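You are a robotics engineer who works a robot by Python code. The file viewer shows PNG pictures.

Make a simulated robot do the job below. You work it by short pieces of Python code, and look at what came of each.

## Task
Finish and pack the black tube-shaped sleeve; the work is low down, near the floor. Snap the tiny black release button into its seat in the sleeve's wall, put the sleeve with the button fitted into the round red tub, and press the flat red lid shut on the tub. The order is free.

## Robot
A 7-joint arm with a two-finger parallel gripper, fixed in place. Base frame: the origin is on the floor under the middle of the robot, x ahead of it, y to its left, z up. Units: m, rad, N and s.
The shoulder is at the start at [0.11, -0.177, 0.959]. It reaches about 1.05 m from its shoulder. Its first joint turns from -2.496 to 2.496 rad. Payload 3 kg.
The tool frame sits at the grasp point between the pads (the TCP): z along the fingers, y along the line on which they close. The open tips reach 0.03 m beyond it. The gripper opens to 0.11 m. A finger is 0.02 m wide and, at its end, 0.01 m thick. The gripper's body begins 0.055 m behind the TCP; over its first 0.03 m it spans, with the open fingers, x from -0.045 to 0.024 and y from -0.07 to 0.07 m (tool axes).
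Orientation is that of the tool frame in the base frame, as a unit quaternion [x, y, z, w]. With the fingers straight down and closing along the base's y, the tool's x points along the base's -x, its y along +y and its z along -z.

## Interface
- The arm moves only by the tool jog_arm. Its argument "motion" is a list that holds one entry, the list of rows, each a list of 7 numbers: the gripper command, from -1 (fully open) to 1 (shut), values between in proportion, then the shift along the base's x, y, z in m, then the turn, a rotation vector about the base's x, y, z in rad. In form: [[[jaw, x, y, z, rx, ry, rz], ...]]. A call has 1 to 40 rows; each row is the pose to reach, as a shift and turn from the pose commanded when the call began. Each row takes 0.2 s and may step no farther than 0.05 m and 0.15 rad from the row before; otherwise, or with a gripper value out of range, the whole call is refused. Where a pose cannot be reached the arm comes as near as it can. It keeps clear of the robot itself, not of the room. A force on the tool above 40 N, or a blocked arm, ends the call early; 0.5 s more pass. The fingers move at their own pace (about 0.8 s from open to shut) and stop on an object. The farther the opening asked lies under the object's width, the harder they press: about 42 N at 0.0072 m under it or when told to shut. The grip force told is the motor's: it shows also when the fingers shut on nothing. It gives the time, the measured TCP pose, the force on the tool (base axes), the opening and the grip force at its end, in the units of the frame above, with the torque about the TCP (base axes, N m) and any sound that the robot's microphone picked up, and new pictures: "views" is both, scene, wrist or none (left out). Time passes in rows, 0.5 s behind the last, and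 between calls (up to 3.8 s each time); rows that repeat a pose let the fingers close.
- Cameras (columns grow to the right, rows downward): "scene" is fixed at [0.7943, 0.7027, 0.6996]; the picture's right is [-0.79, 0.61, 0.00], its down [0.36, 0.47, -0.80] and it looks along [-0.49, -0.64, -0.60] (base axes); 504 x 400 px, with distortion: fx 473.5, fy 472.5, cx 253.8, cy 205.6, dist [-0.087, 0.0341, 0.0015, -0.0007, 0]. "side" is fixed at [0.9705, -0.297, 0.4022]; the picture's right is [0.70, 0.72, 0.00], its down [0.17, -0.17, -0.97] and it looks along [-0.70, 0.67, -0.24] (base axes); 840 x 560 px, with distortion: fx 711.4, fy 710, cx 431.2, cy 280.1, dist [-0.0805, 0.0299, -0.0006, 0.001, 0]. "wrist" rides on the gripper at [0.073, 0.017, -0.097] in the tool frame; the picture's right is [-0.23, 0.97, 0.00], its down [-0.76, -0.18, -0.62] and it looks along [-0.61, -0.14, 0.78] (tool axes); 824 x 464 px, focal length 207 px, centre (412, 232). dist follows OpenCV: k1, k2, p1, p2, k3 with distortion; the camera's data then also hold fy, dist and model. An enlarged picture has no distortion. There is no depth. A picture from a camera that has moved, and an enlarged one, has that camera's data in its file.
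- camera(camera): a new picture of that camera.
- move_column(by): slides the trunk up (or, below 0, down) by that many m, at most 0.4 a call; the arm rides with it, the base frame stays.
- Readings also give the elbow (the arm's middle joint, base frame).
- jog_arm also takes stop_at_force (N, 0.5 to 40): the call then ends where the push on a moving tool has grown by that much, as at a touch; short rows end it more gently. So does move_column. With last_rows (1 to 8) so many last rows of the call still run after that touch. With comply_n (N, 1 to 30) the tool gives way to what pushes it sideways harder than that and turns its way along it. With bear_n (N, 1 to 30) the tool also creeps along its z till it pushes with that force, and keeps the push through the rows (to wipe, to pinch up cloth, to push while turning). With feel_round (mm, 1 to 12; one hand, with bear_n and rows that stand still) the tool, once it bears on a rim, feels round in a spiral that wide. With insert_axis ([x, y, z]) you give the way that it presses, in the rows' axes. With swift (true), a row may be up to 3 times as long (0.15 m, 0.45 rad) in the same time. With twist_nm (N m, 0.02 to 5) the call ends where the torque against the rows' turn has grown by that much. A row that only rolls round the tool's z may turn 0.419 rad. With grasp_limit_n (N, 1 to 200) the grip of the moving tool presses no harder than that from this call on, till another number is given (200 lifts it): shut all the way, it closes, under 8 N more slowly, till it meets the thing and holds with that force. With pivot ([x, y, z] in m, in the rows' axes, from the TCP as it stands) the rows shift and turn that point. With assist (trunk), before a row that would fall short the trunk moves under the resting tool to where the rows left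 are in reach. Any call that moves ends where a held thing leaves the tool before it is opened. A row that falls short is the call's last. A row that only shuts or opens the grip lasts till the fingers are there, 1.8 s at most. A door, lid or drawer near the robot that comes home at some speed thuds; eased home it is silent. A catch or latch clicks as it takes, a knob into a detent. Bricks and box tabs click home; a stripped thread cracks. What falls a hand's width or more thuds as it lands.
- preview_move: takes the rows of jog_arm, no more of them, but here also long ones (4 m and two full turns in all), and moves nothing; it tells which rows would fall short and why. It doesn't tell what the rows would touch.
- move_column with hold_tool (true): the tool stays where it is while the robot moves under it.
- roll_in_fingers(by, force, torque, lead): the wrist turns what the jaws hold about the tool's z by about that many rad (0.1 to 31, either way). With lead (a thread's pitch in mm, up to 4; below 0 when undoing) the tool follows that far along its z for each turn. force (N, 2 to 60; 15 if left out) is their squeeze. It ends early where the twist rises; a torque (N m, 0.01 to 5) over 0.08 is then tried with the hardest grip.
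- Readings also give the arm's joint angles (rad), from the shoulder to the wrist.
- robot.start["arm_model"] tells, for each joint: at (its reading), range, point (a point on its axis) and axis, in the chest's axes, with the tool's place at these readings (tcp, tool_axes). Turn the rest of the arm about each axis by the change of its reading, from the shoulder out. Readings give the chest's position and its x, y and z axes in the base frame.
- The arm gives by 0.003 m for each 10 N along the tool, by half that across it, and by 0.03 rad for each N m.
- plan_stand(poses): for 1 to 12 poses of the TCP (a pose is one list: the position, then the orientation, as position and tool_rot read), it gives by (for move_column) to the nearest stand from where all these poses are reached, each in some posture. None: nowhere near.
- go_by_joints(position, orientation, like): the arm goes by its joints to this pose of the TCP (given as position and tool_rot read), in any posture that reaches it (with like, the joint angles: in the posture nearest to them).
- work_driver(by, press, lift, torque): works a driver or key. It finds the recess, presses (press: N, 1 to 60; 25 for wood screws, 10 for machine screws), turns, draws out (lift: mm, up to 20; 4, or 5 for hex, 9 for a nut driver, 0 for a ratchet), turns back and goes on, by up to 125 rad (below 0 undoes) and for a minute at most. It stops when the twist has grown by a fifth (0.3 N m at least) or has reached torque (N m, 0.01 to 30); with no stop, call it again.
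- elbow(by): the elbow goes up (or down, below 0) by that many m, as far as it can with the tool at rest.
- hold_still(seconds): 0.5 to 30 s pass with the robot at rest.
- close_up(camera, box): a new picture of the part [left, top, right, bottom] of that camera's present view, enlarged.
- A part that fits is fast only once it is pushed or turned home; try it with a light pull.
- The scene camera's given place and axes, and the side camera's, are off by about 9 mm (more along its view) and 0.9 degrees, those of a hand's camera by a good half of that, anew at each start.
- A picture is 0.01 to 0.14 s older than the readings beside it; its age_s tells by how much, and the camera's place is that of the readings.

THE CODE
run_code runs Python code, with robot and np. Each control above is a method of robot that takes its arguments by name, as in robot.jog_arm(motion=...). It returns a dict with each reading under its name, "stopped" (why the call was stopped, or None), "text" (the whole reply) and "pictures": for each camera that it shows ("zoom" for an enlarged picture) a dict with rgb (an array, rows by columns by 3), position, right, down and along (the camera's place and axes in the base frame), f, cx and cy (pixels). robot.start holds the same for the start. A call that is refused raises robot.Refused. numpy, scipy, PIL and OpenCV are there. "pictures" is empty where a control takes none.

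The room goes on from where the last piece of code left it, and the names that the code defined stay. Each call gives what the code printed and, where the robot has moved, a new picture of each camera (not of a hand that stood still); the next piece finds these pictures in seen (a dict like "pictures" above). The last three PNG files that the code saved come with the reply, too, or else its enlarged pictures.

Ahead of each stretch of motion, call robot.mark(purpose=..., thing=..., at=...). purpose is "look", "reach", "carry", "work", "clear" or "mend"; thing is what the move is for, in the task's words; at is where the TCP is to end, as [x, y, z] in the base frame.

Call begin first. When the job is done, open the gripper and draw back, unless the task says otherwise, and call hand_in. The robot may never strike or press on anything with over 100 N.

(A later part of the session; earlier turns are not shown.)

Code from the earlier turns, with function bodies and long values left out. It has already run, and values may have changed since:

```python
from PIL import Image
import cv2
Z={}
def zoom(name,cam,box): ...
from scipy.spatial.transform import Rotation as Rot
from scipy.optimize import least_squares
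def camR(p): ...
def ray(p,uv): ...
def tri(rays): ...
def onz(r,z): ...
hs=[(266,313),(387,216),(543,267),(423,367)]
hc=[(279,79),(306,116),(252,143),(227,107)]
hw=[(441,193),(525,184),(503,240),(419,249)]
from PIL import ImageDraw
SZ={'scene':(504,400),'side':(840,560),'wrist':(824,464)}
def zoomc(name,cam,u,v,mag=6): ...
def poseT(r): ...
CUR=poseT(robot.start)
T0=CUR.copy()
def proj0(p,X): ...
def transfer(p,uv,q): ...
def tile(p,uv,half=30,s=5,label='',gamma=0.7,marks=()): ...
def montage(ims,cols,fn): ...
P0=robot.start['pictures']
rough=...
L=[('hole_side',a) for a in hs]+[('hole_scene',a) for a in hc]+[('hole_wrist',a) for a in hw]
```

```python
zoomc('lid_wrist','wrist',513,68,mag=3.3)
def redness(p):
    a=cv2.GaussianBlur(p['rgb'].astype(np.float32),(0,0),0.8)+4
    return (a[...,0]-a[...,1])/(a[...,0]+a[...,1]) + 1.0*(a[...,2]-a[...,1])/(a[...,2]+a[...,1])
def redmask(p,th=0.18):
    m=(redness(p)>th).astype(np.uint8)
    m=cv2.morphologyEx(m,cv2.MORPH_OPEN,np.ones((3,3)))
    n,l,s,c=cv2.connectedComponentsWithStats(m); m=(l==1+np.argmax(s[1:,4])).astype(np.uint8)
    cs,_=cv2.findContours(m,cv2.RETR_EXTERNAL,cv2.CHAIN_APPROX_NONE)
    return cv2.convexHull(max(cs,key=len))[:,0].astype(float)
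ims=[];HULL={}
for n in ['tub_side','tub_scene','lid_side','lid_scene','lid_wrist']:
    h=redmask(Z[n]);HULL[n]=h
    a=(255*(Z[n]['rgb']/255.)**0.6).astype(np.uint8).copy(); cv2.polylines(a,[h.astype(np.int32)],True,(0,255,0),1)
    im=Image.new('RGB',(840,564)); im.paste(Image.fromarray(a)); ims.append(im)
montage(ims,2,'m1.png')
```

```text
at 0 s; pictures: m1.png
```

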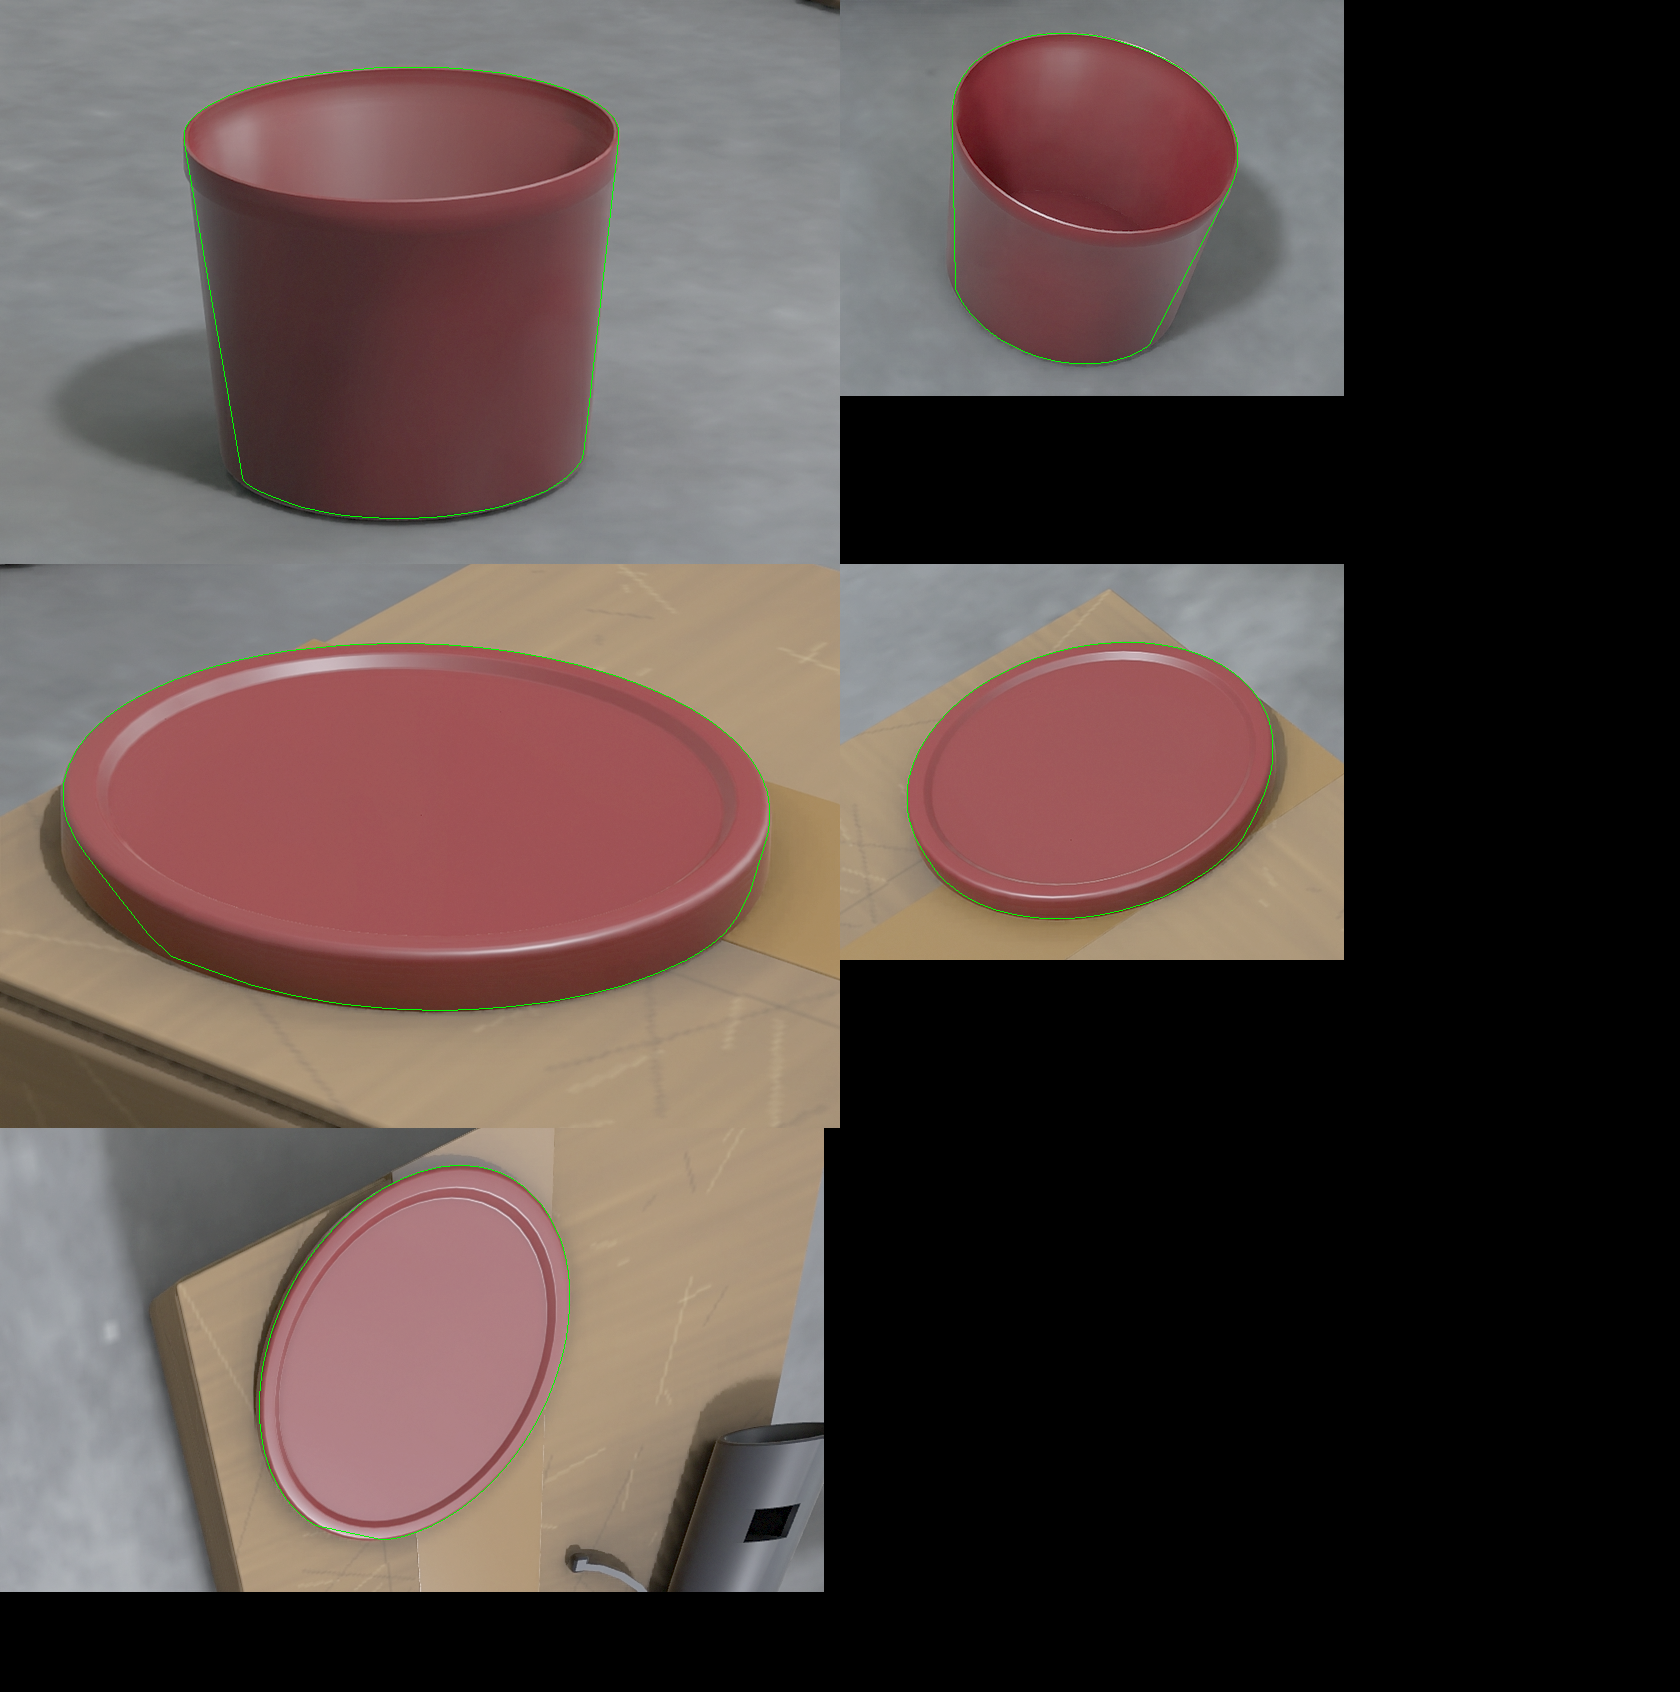

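```python
class BA:
    def __init__(s): s.x={};s.prior={};s.res=[]
    def var(s,n,v,sig=None):
        s.x[n]=np.atleast_1d(np.array(v,float))
        if sig is not None: s.prior[n]=(s.x[n].copy(),np.broadcast_to(np.array(sig,float),s.x[n].shape))
    def solve(s,verbose=True,only=None):
        names=list(s.x) if only is None else only; idx=np.cumsum([0]+[len(s.x[n]) for n in names])
        def un(v):
            d=dict(s.x); d.update({n:v[idx[i]:idx[i+1]] for i,n in enumerate(names)}); return d
        def f(v):
            x=un(v); return np.concatenate([np.ravel(r(x)) for _,r in s.res]+[(x[n]-m)/sg for n,(m,sg) in s.prior.items()])
        v0=np.concatenate([s.x[n] for n in names])
        o=least_squares(f,v0,loss='soft_l1',f_scale=2.0,x_scale=0.001,max_nfev=40)
        s.x=un(o.x); C=np.linalg.pinv(o.jac.T@o.jac); sd=np.sqrt(np.diag(C)); s.sd={n:sd[idx[i]:idx[i+1]] for i,n in enumerate(names)}
        if verbose:
            print('cost',o.cost)
            for n in names: print(n,s.x[n],'+-',s.sd[n])
            print('; '.join('%s %.1f'%(n,np.sqrt(np.mean(np.square(r(s.x))))) for n,r in s.res))
def campose(x,p):
    if '_R' not in p: p['_R']=camR(p)
    c=x[p['cam']]; R=p['_R']
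    return R@cv2.Rodrigues(np.ascontiguousarray(c[:3]))[0], p['position']+R@c[3:]
def proj(x,p,X):
    R,o=campose(x,p); c=(np.atleast_2d(X)-o)@R
    return np.c_[p['f']*c[:,0]/c[:,2]+p['cx']-.5,p['f']*c[:,1]/c[:,2]+p['cy']-.5]
def cray(p,uv):
    R,o=campose(ba.x,p); d=R@np.array([(uv[0]+.5-p['cx'])/p['f'],(uv[1]+.5-p['cy'])/p['f'],1]); return o,d/np.linalg.norm(d)
ba=BA()
for c in ['scene','side']: ba.var(c,np.zeros(6),[.011]*3+[.006,.006,.01])
ba.var('wrist',np.zeros(6),[.007]*3+[.004,.004,.006])
def obs(name,fn,pic,uv,sig=1.5):
    p=Z[pic]; ba.res.append((name+'@'+pic,lambda x:(proj(x,p,fn(x))[0]-uv)/sig))
ba.var('fing',[.01,0,.03],[.0005,.0007,.0007])
def fcorner(T,op,sx,sy):
    return lambda x: T[:3,:3]@np.array([sx*x['fing'][0],sy*(op/2+x['fing'][1]),x['fing'][2]])+T[:3,3]
for pic,uv,sx,sy,sg in [('fingA_side',(496,498.5),-1,-1,2),('fingB_side',(281,489),1,1,2),('fingB_side',(414,515.5),-1,1,2),('fing_scene',(161,203.5),-1,-1,1.5),('fing_scene',(221,184.5),1,-1,1.5),
    ('fingA_wrist',(459.5,79),1,-1,2),('fingA_wrist',(559,261),-1,-1,2),('fingB_wrist',(224.5,83),1,1,2),('fingB_wrist',(225,309),-1,1,4)]:
    obs('f',fcorner(T0,0.1099,sx,sy),pic,uv,sg)
ba.var('zbox',0.115); ba.var('ztape',0.0003,0.0004)
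pts={'c_mm':{'scene':(257,195),'side':(418,279),'wrist':(411.5,231)},'c_pm':{'scene':(245,195.5),'side':(418,362),'wrist':(411.5,234.5)},'c_pp':{'scene':(249,276),'side':(418,279.5)},'c_mp':{'scene':(252,196),'side':(421,278.5)},
't_pm':{'scene':(251.5,197),'side':(417.5,279)},'t_pp':{'scene':(252,198.5),'side':(416.5,279),'wrist':(410.5,239)},'t_mp':{'scene':(253,195.5),'side':(417,279.5)}}
for n,d in pts.items():
    X,_=tri([ray(Z[n+'_'+c],uv) for c,uv in d.items()]); ba.var(n,X[:2])
    for c,uv in d.items(): obs(n,(lambda x,n=n:np.r_[x[n],x['zbox']+(x['ztape'] if n[0]=='t' else 0)]),n+'_'+c,uv)
H={'h0':{'side':(265,312.5),'scene':(284,81),'wrist':(450.5,193.5)},'h1':{'side':(387,215.5),'scene':(307.5,114),'wrist':(525,183.5)},'h2':{'side':(543,267.5),'scene':(253,142.5),'wrist':(502,240)},'h3':{'side':(422.5,366.5),'scene':(230,109),'wrist':(430,248.5)}}
for n,d in H.items():
    X,_=tri([ray(Z['hole_'+c],uv) for c,uv in d.items()]); ba.var(n,X)
    for c,uv in d.items(): obs(n,(lambda x,n=n:x[n]),'hole_'+c,uv,2.5 if c=='side' else 1.5)
ang=np.linspace(0,2*np.pi,180,endpoint=False); CIRC=np.c_[np.cos(ang),np.sin(ang),0*ang]
def circ(c,r,z): return CIRC*r+np.array([c[0],c[1],z])
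def supp(name,fn,pic,degs,sig=2.,hull=None):
    p=Z[pic]; D=np.array([np.cos(np.radians(degs)),np.sin(np.radians(degs))]); h=((HULL[pic] if hull is None else hull)@D).max(0)+0.3
    ba.res.append((name+'@'+pic,lambda x:((proj(x,p,fn(x))@D).max(0)-h)/sig))
ba.var('tub',[.22,.36,.045,.08,.04]); ba.var('tubz0',0.001,0.001)
tubm=lambda x:np.r_[circ(x['tub'],x['tub'][2],x['tub'][3]),circ(x['tub'],x['tub'][4],x['tubz0'][0])]
supp('tub',tubm,'tub_side',np.r_[180:361:15,60:121:15]); supp('tub',tubm,'tub_scene',np.r_[190:375:15,60:136:15])
ba.var('lid',[.6,.13,.048,.008]); ba.var('lidr',0.0015,0.0007)
def lidm(x):
    l=x['lid'];r=x['lidr'][0];z=x['zbox'][0]
    return np.concatenate([circ(l,l[2]-.0002,z+.0002)]+[circ(l,l[2]-r+r*np.cos(a),z+l[3]-r+r*np.sin(a)) for a in (0,.5,1,1.57)])
supp('lid',lidm,'lid_side',np.r_[190:351:16,70:101:10],3); supp('lid',lidm,'lid_scene',np.r_[190:341:15,55:126:14]); supp('lid',lidm,'lid_wrist',np.r_[-100:81:20,140:181:20])
ba.solve()
```

```text
cost 12.160161655963691
scene [ 0.0092  0.0047  0.0145  0.0015 -0.0046  0.0166] +- [0.0025 0.0024 0.0018 0.0024 0.0023 0.0037]
side [ 0.0017 -0.0021 -0.002   0.0023  0.0011 -0.0105] +- [0.0011 0.0023 0.0012 0.0011 0.0009 0.0021]
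wrist [ 0.0028  0.0014 -0.0036  0.0044  0.0067  0.0012] +- [0.0025 0.0026 0.0014 0.0004 0.0006 0.0011]
fing [0.0098 0.0008 0.0301] +- [0.0001 0.0003 0.0007]
zbox [0.12] +- [0.0008]
ztape [0.0005] +- [0.0002]
c_mm [0.5465 0.0437] +- [0.0005 0.0005]
c_pm [0.7418 0.0706] +- [0.0007 0.0006]
c_pp [0.7148 0.2672] +- [0.0008 0.0014]
c_mp [0.5195 0.2401] +- [0.0009 0.0013]
t_pm [0.7336 0.141 ] +- [0.0007 0.0009]
t_pp [0.7271 0.1884] +- [0.0007 0.0011]
t_mp [0.5287 0.1609] +- [0.0008 0.001 ]
h0 [0.6547 0.2356 0.1508] +- [0.0006 0.0012 0.0007]
h1 [0.6552 0.2481 0.1538] +- [0.0006 0.0013 0.0007]
h2 [0.6664 0.2477 0.1538] +- [0.0007 0.0013 0.0007]
h3 [0.6659 0.2353 0.1508] +- [0.0006 0.0012 0.0007]
tub [0.2213 0.3579 0.0488 0.0771 0.0411] +- [0.0022 0.0019 0.0003 0.0009 0.0008]
tubz0 [0.0011] +- [0.001]
lid [0.5897 0.1197 0.0517 0.0093] +- [0.0005 0.0007 0.0003 0.0004]
lidr [0.0011] +- [0.0007]
f@fingA_side 0.1; f@fingB_side 0.6; f@fingB_side 0.4; f@fing_scene 0.1; f@fing_scene 0.2; f@fingA_wrist 0.1; f@fingA_wrist 0.2; f@fingB_wrist 0.2; f@fingB_wrist 0.2; c_mm@c_mm_scene 0.4; c_mm@c_mm_side 0.5; c_mm@c_mm_wrist 0.2; c_pm@c_pm_scene 0.5; c_pm@c_pm_side 0.3; c_pm@c_pm_wrist 0.2; c_pp@c_pp_scene 0.1; c_pp@c_pp_side 0.1; c_mp@c_mp_scene 0.1; c_mp@c_mp_side 0.2; t_pm@t_pm_scene 0.6; t_pm@t_pm_side 0.3; t_pp@t_pp_scene 0.4; t_pp@t_pp_side 0.1; t_pp@t_pp_wrist 0.1; t_mp@t_mp_scene 0.1; t_mp@t_mp_side 0.1; h0@hole_side 0.0; h0@hole_scene 0.3; h0@hole_wrist 0.2; h1@hole_side 0.1; h1@hole_scene 0.2; h1@hole_wrist 0.1; h2@hole_side 0.1; h2@hole_scene 0.3; h2@hole_wrist 0.1; h3@hole_side 0.1; h3@hole_scene 0.2; h3@hole_wrist 0.1; tub@tub_side 0.2; tub@tub_scene 0.2; lid@lid_side 0.3; lid@lid_scene 0.2; lid@lid_wrist 0.4
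at 0 s; pictures: none, as the robot has not moved
```

```python
tile(Z['btn_side'],(415,290),half=170,s=3,gamma=0.45).save('m1.png')
tile(Z['btn_scene'],(245,198),half=90,s=5,gamma=0.45).save('m2.png')
tile(Z['btn_wrist'],(410,240),half=100,s=5,gamma=0.45).save('m3.png')
```

```text
at 0 s; pictures: m1.png, m2.png, m3.png
```

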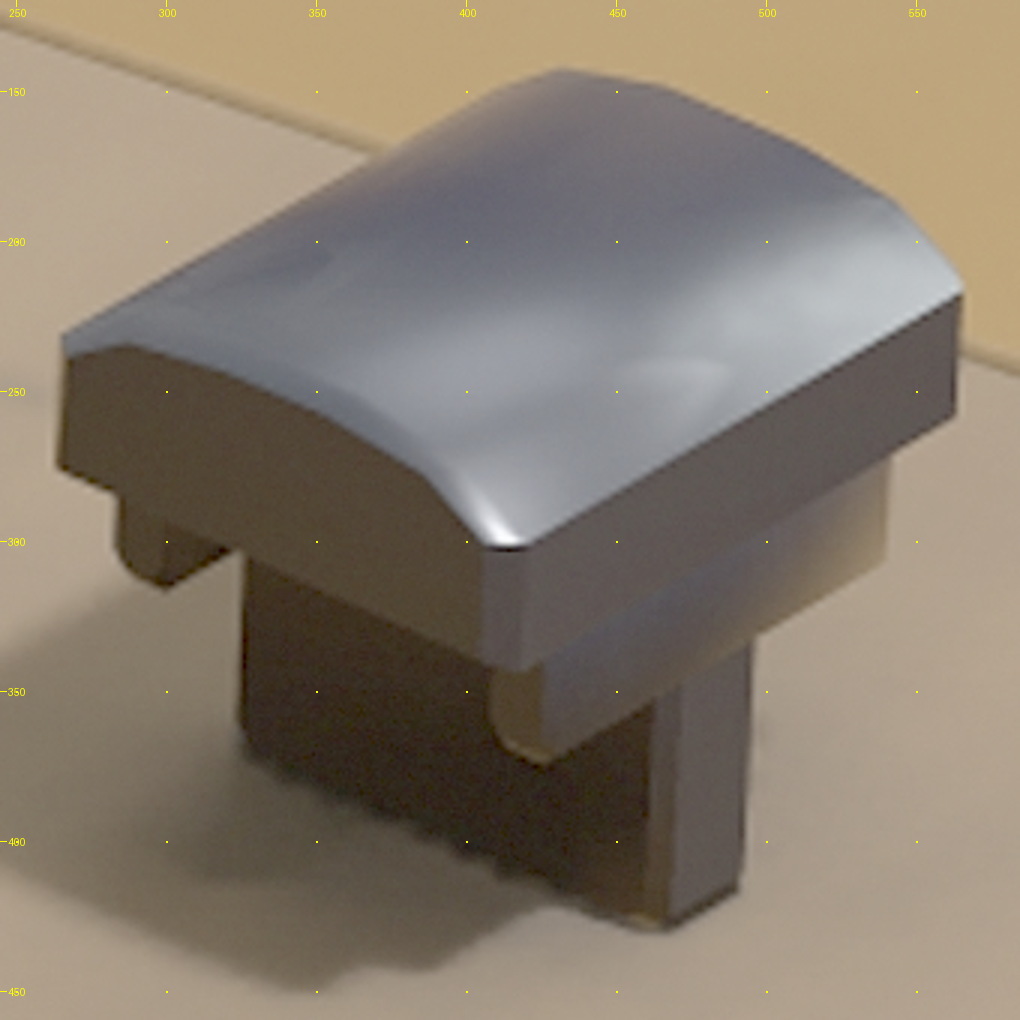

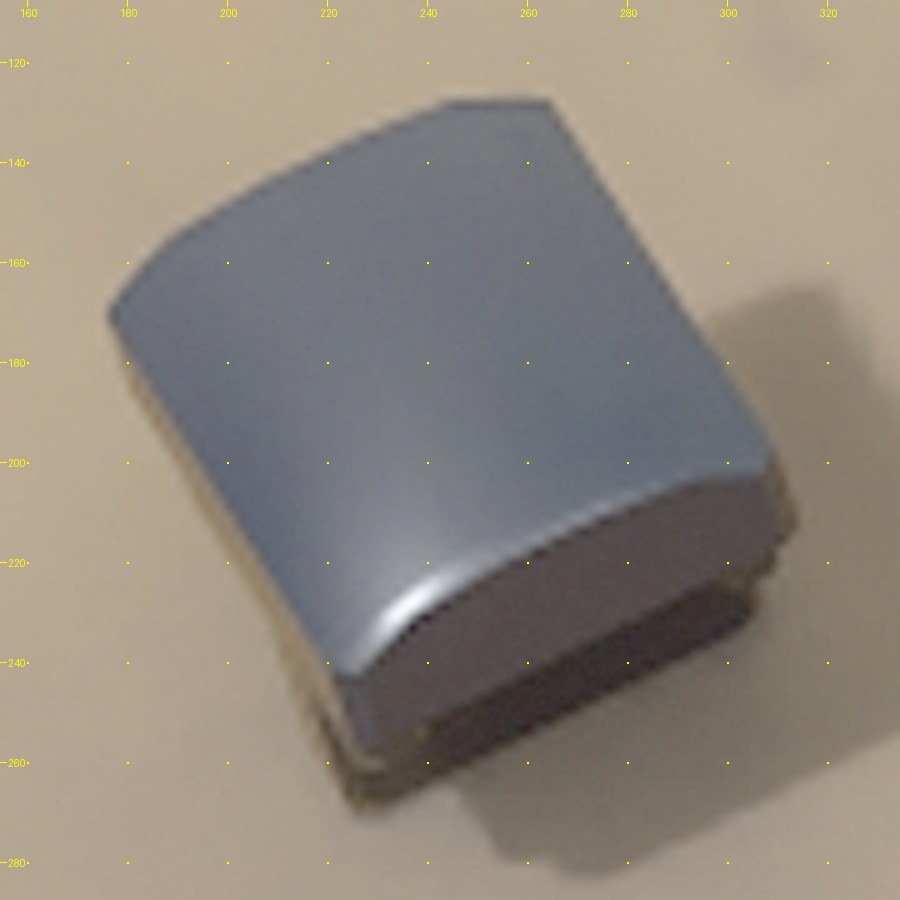

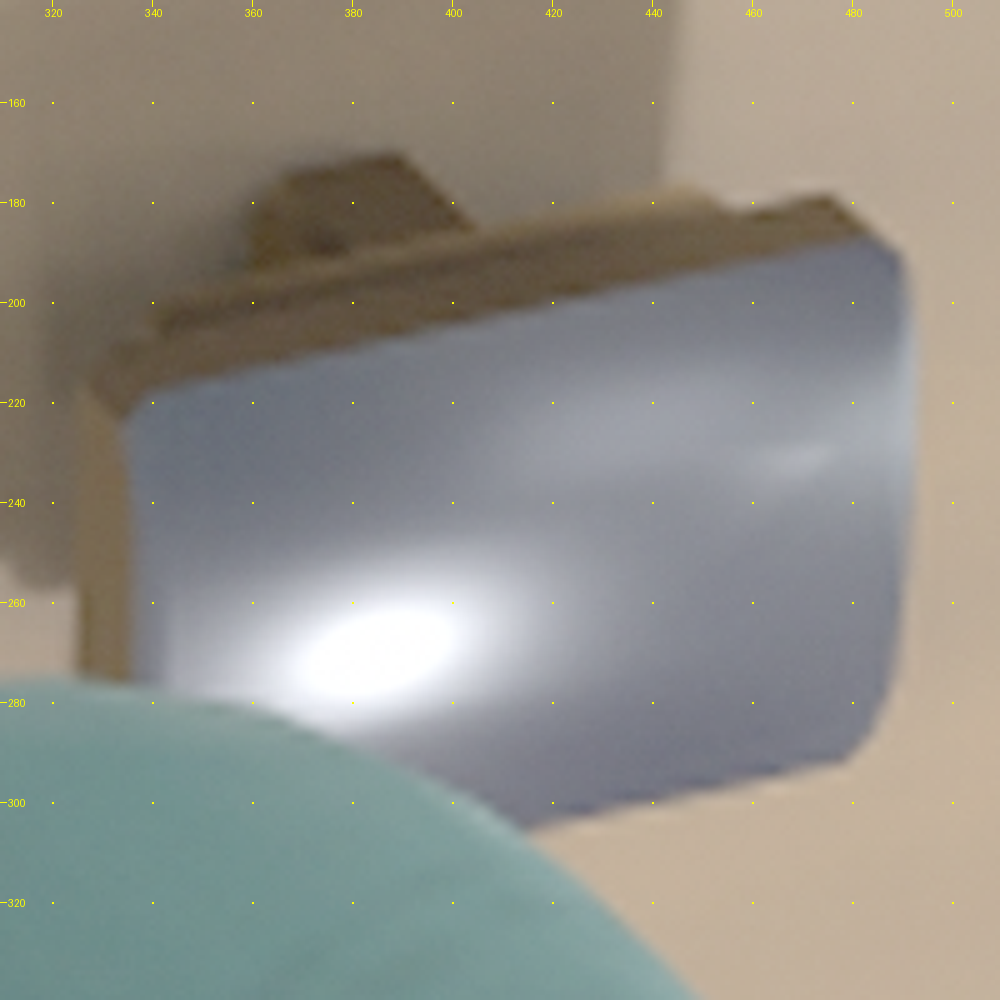

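```python
ba.var('btn',[.695,.117,0.1]); ba.var('bdim',[.0052,.0062,.0095,.007]) # half a, half b, z of side top, z of side bottom
def Rz(a): return Rot.from_rotvec([0,0,a]).as_matrix()
def bpt(sa,sb,lev):
    return lambda x: np.r_[x['btn'][:2],x['zbox']]+Rz(x['btn'][2])@np.array([sa*x['bdim'][0],sb*x['bdim'][1],x['bdim'][lev]])
for pic,uv,sa,sb,lev in [('btn_side',(265,235),-1,-1,2),('btn_side',(263,274),-1,-1,3),('btn_side',(413,302),1,-1,2),('btn_side',(412,342),1,-1,3),('btn_side',(566,216),1,1,2),('btn_side',(564,256),1,1,3),
  ('btn_scene',(176,170),1,-1,2),('btn_scene',(264,127),-1,-1,2),('btn_scene',(309,201),-1,1,2),('btn_scene',(223,243),1,1,2),('btn_scene',(313,214),-1,1,3),('btn_scene',(228,257),1,1,3),
  ('btn_wrist',(336,220),-1,-1,2),('btn_wrist',(487,188),-1,1,2),('btn_wrist',(480,291),1,1,2),('btn_wrist',(477,179),-1,1,3)]:
    obs('b',bpt(sa,sb,lev),pic,uv,3)
ba.solve(verbose=False)
for n in ['btn','bdim','zbox','h0','h1','h2','h3']: print(n,ba.x[n],ba.sd[n])
print([round(float(np.linalg.norm(r(ba.x))),1) for n,r in ba.res if n.startswith('b@')])
Bo=np.r_[ba.x['btn'][:2],ba.x['zbox']];BR=Rz(ba.x['btn'][2])
for uv in [(325,372),(462,430),(491,416)]:
    print('stem',1000*BR.T@(onz(cray(Z['btn_side'],uv),Bo[2])-Bo))
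for uv in [(227,270),(305,232)]:
    print('stem',1000*BR.T@(onz(cray(Z['btn_scene'],uv),Bo[2])-Bo))
for uv in [(364,175),(390,170)]:
    print('stem',1000*BR.T@(onz(cray(Z['btn_wrist'],uv),Bo[2])-Bo))
for a in (.0045,.005):
  for uv in [(426,374),(539,306)]:
    o,d=cray(Z['btn_side'],uv);o=BR.T@(o-Bo);d=BR.T@d; print('lip',1000*(o+d*(a-o[0])/d[0]))
h=np.array([ba.x['h%d'%i] for i in range(4)])
print([np.linalg.norm(h[i]-h[(i+1)%4])*1000 for i in range(4)])
ax=h[2]+h[3]-h[0]-h[1];ax/=np.linalg.norm(ax); cr=h[1]+h[2]-h[0]-h[3];cr/=np.linalg.norm(cr); nn=np.cross(ax,cr);print(h.mean(0),ax,cr,nn,np.degrees(np.arccos(nn[2])))
zoomc('slv_side','side',626,406,mag=7)
a=(255*(Z['slv_side']['rgb']/255.)**0.5).astype(np.uint8);Image.fromarray(a).save('m1.png')
a=(255*(Z['hole_scene']['rgb']/255.)**0.5).astype(np.uint8);Image.fromarray(a).resize((1008,792),Image.BICUBIC).save('m2.png')
a=(255*(Z['hole_wrist']['rgb']/255.)**0.4).astype(np.uint8);Image.fromarray(a).resize((1648,928),Image.BICUBIC).save('m3.png')
```

```text
btn [ 0.6904  0.1153 -0.0091] [0.0005 0.0007 0.0088]
bdim [0.0047 0.0065 0.0098 0.0076] [0.0001 0.0001 0.0002 0.0002]
zbox [0.12] [0.0008]
h0 [0.6547 0.2356 0.1508] [0.0006 0.0012 0.0007]
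h1 [0.6553 0.2482 0.1538] [0.0006 0.0013 0.0007]
h2 [0.6665 0.2478 0.1538] [0.0006 0.0013 0.0007]
h3 [0.6659 0.2353 0.1507] [0.0006 0.0012 0.0007]
[0.2, 0.2, 0.4, 0.2, 0.1, 0.3, 0.5, 0.4, 0.3, 0.4, 0.3, 0.3, 0.4, 0.1, 0.3, 0.4]
stem [-4.4485 -1.086  -0.    ]
stem [ 4.0003 -0.6674 -0.    ]
stem [ 4.1855  1.5806 -0.    ]
stem [4.3269 0.6883 0.    ]
stem [-4.3002  0.6952  0.    ]
stem [-4.2846 -0.911  -0.    ]
stem [-4.2398  1.4171  0.    ]
lip [ 4.5    -4.8063  5.0256]
lip [4.5    4.8996 5.1694]
lip [ 5.     -5.5179  5.5085]
lip [5.     4.1712 5.6521]
[np.float64(12.879941348442628), np.float64(11.185076997838253), np.float64(12.817710789303604), np.float64(11.207582986066038)]
[0.6606 0.2417 0.1523] [ 0.9995 -0.033  -0.0016] [0.0431 0.9714 0.2333] [-0.0062 -0.2333  0.9723] 13.509416184473016
at 0 s; pictures: m1.png, m2.png, m3.png
```

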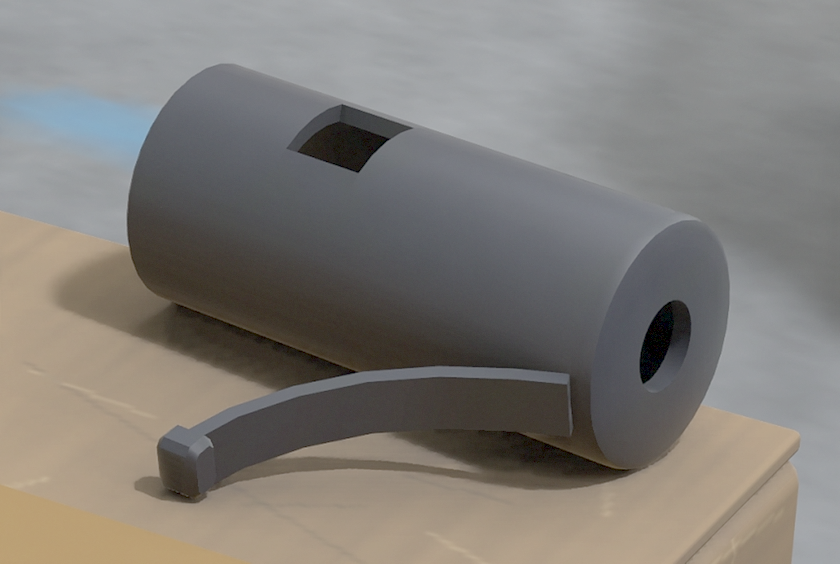

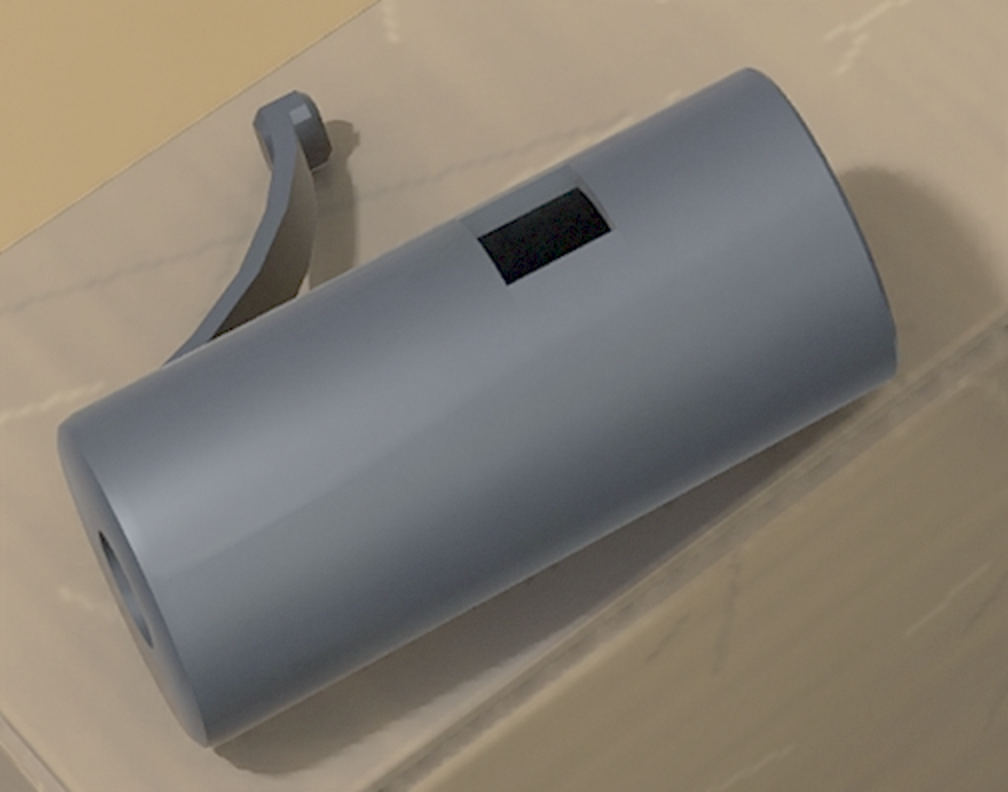

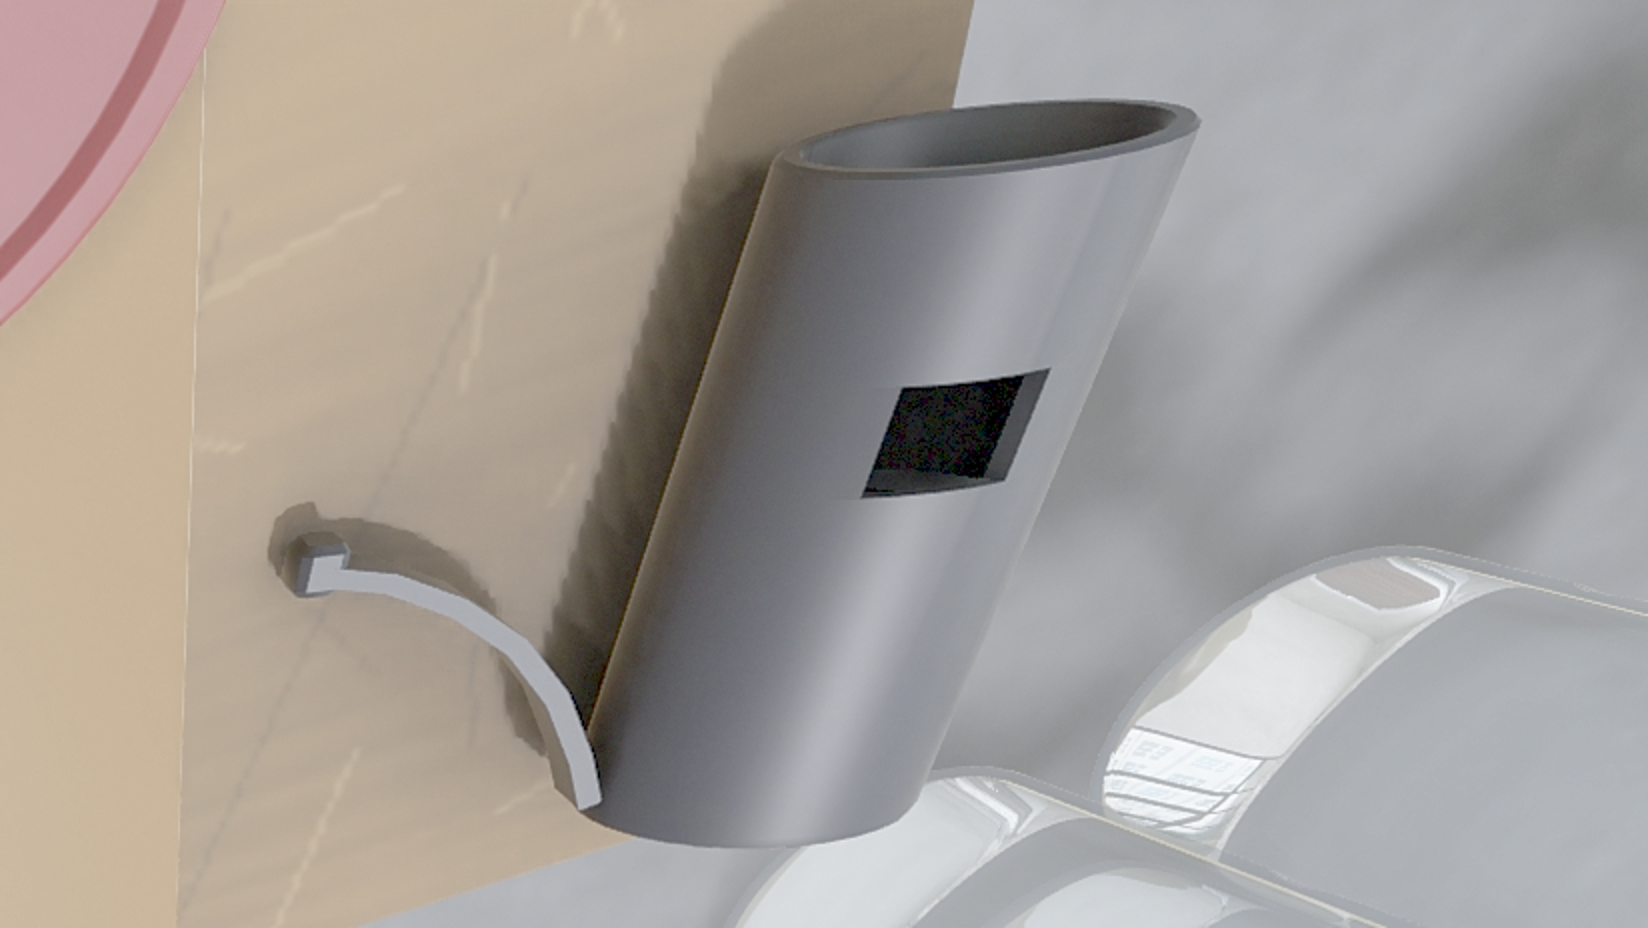

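```python
def avgzoom(name,cam,u,v,mag,n=6):
    acc=0
    for i in range(n):
        p=zoomc(name,cam,u,v,mag); acc=acc+p['rgb'].astype(float)
    p['rgb']=acc/n; return p
def show(p,fn,gamma=0.5,s=1,gain=1,polys=()):
    a=np.clip(255*(gain*p['rgb']/255.)**gamma,0,255).astype(np.uint8); im=Image.fromarray(a)
    if s!=1: im=im.resize((int(im.width*s),int(im.height*s)),Image.BICUBIC)
    d=ImageDraw.Draw(im)
    for P in polys:
        uv=(proj(ba.x,p,P)+.5)*s-.5
        if len(uv)==1: x,y=uv[0]; d.line([x-4,y,x+4,y],fill='lime');d.line([x,y-4,x,y+4],fill='lime')
        else: d.line([tuple(q) for q in uv],fill='lime')
    im.save(fn)
show(avgzoom('hA_wrist','wrist',621,118,16),'m1.png',0.5,gain=3)
show(avgzoom('hA_side','side',617,385,16),'m2.png',0.5,gain=3)
show(avgzoom('bA_side','side',560,470,16),'m3.png',0.6,gain=3,s=1.6)
```

```text
at 0 s; pictures: m1.png, m2.png, m3.png
```

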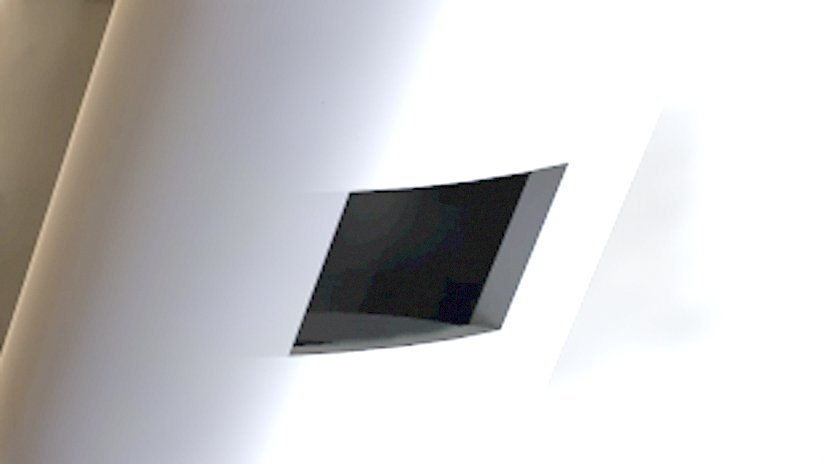

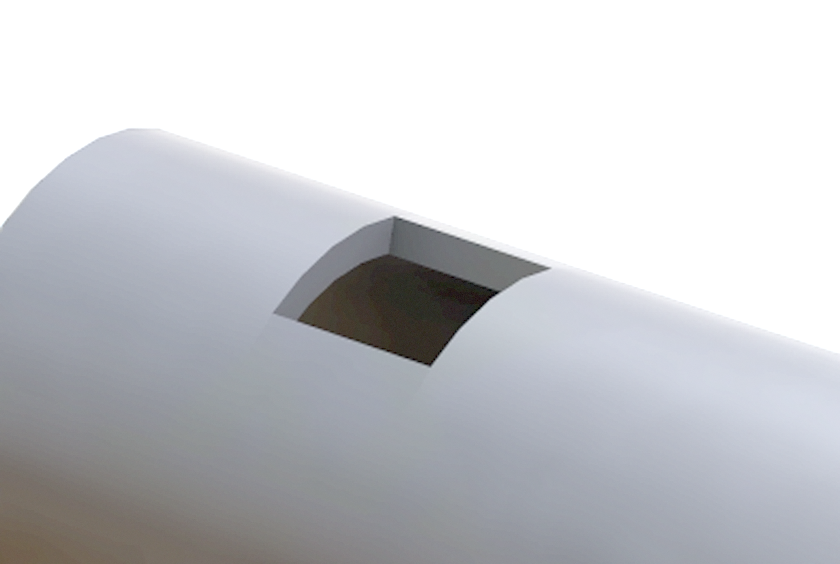

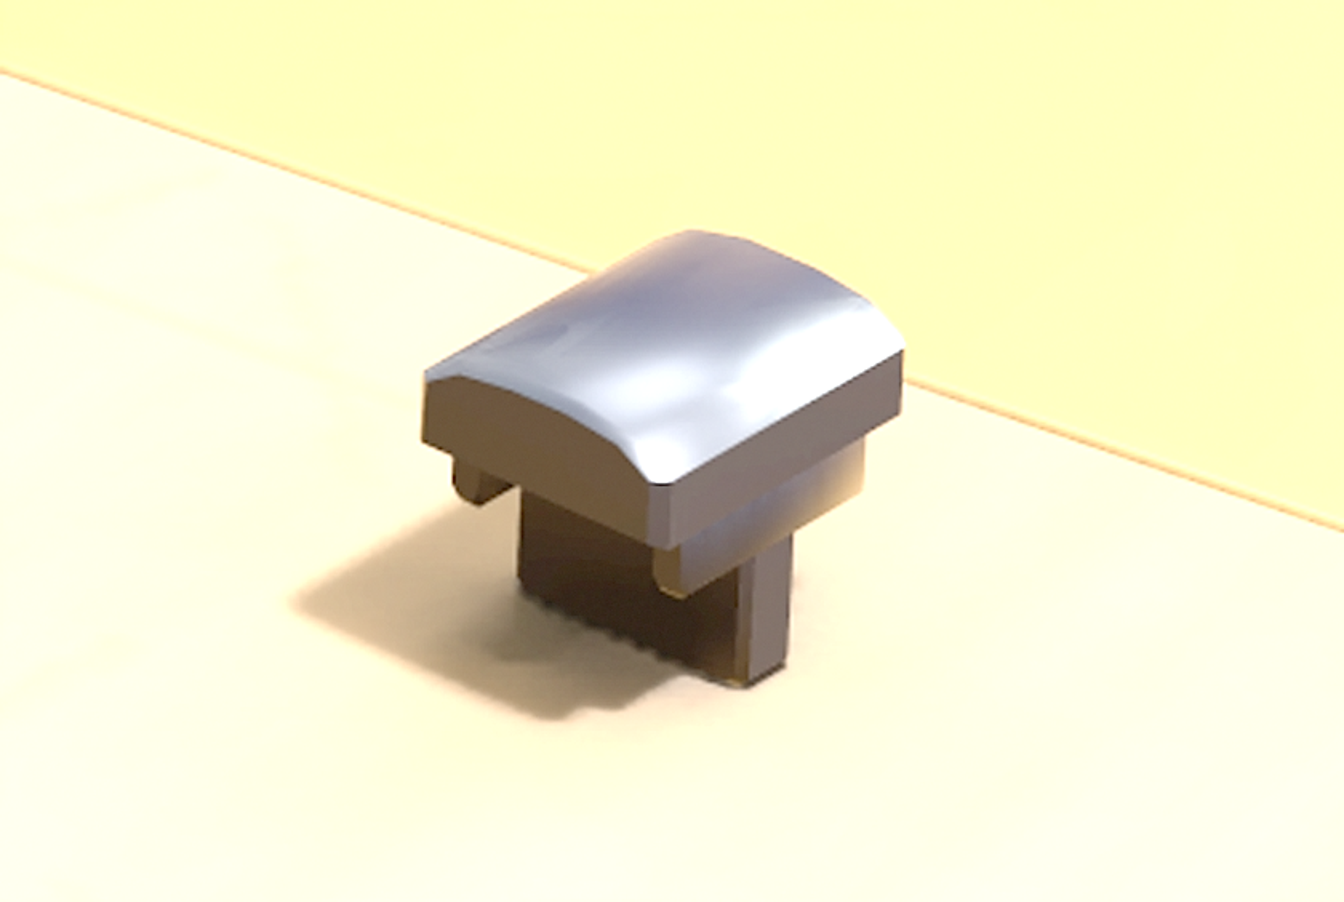

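```python
# silhouette points of the cylinder (support directions)
sil={'slv_side':np.array([(226,64),(200,72),(172,98),(147,137),(133,175),(127,215),(131,250),(145,285),(160,296),(630,470),(610,465),(660,458),(690,418),(712,370),(725,322),(729,285),(724,250),(708,224),(692,217)],float),
'hole_scene':np.array([(748,68),(775,82),(805,118),(845,188),(875,260),(890,312),(897,355),(893,378),(208,747),(185,735),(150,690),(110,610),(80,535),(62,475),(58,440),(66,418)],float)/2-.25,
'hole_wrist':np.array([(1201,119),(1180,103),(1100,98),(950,110),(850,128),(778,154),(578,790),(620,828),(700,845),(800,847),(880,828),(920,797)],float)/2-.25}
ba.var('slv',[.675,.245,-.035,.017,.036]); ba.var('slvz',0,0.0003)
def slvm(x):
    s=x['slv'];R=Rz(s[2]);c=np.array([s[0],s[1],x['zbox'][0]+s[3]+x['slvz'][0]])
    return np.concatenate([c+(np.c_[np.full(180,e*s[4]),CIRC[:,:2]*s[3]])@R.T for e in (-1,1)])
def sdist(uv,pts):
    hl=cv2.convexHull(uv.astype(np.float32),returnPoints=False)[:,0]; A=uv[hl];B=np.roll(A,-1,0);E=B-A;N=np.c_[E[:,1],-E[:,0]];N/=np.linalg.norm(N,axis=1)[:,None]
    N*=np.sign(((A-A.mean(0))*N).sum(1))[:,None]
    return (pts@N.T-(A*N).sum(1)).max(1)
for n,P in sil.items(): ba.res.append(('slv@'+n,lambda x,n=n,P=P:sdist(proj(x,Z[n],slvm(x)),P)/2.5))
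ba.solve(verbose=False)
for n in ['slv','slvz','zbox','btn','tub','lid']: print(n,ba.x[n],ba.sd[n])
print([(n,np.round(r(ba.x)*2.5,1)) for n,r in ba.res if n.startswith('slv@')])
s=ba.x['slv'];Sc=np.array([s[0],s[1],ba.x['zbox'][0]+s[3]+ba.x['slvz'][0]]);SR=Rz(s[2])
h=np.array([ba.x['h%d'%i] for i in range(4)]); hl=(h-Sc)@SR; print(hl*1000,np.degrees(np.arctan2(hl[:,1],hl[:,2])),np.hypot(hl[:,1],hl[:,2]))
X,e=tri([cray(Z['slv_side'],(186,437)),cray(Z['hole_scene'],(141,53)),cray(Z['hole_wrist'],(163,286))]);print('lever tip top',(X-Sc)@SR*1000,e)
X,e=tri([cray(Z['slv_side'],(565,380)),cray(Z['hole_wrist'],(295,402))]);print('lever root',(X-Sc)@SR*1000,e)
X=onz(cray(Z['slv_side'],(180,497)),ba.x['zbox'][0]);print('lever foot',(X-Sc)@SR*1000)
def onplane(r,p,n): o,d=r; return o+d*((p-o)@n)/(d@n)
print('inner',(onplane(cray(Z['hole_side'],(380,253)),h[1],SR[:,0])-Sc)@SR*1000,(onplane(cray(Z['hole_scene'],(288.5,93)),h[0],SR[:,0])-Sc)@SR*1000)
show(Z['slv_side'],'m1.png',polys=[slvm(ba.x)[:180],slvm(ba.x)[180:]])
t=ba.x['tub']
show(Z['tub_side'],'m2.png',s=1.5,polys=[circ(t,t[2],t[3]),circ(t,t[2],t[3]-.008),circ(t,t[4],0.001)])
show(Z['tub_scene'],'m3.png',s=2,gamma=.5,polys=[circ(t,t[2],t[3]),circ(t,t[4],0.001)])
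```

```text
slv [ 0.6707  0.2452 -0.0338  0.0166  0.0356] [0.0006 0.0013 0.0056 0.0001 0.0002]
slvz [0.0002] [0.0002]
zbox [0.1199] [0.0008]
btn [ 0.6905  0.1154 -0.0086] [0.0005 0.0007 0.0088]
tub [0.2224 0.3576 0.0488 0.0772 0.0408] [0.0021 0.0019 0.0003 0.0009 0.0008]
lid [0.5898 0.1197 0.0518 0.0093] [0.0005 0.0007 0.0003 0.0004]
[('slv@slv_side', array([ 0.7, -0.7, -1.9, -1.1, -0.5, -0.6, -2.2,  0.1,  1.1,  0.3,  0.9,  0.1, -3.2, -3.8, -2.9, -1.5, -0.9,  0.3,  0.6])), ('slv@hole_scene', array([-0. ,  0.9,  2. ,  2.1,  1.1, -0.3, -1. ,  1.3, -1.2,  2.1,  5.9,  6. ,  4.7,  2.4, -0.6,  1.6])), ('slv@hole_wrist', array([ 1.1,  1.5,  0.9, -0.1, -0.6,  0.4, -2.4, -1.8, -0.4,  0.7, -0.7,  1.7]))]
[[-15.533   -9.9285  13.8644]
 [-15.3895   2.6153  16.845 ]
 [ -4.2098   2.5966  16.8371]
 [ -4.3319  -9.8769  13.8329]] [-35.607    8.8251   8.7672 -35.5275] [0.0171 0.017  0.017  0.017 ]
lever tip top [  0.3472 -52.8854  -8.3988] [np.float64(0.2), np.float64(0.2), np.float64(0.1)]
lever root [ 32.8714 -18.2146  -0.0251] [np.float64(0.2), np.float64(0.2)]
lever foot [  0.281  -52.9351 -16.8571]
inner [-15.3895   2.1218  14.5297] [-15.533   -8.0992  12.1508]
at 0 s; pictures: m1.png, m2.png, m3.png
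```

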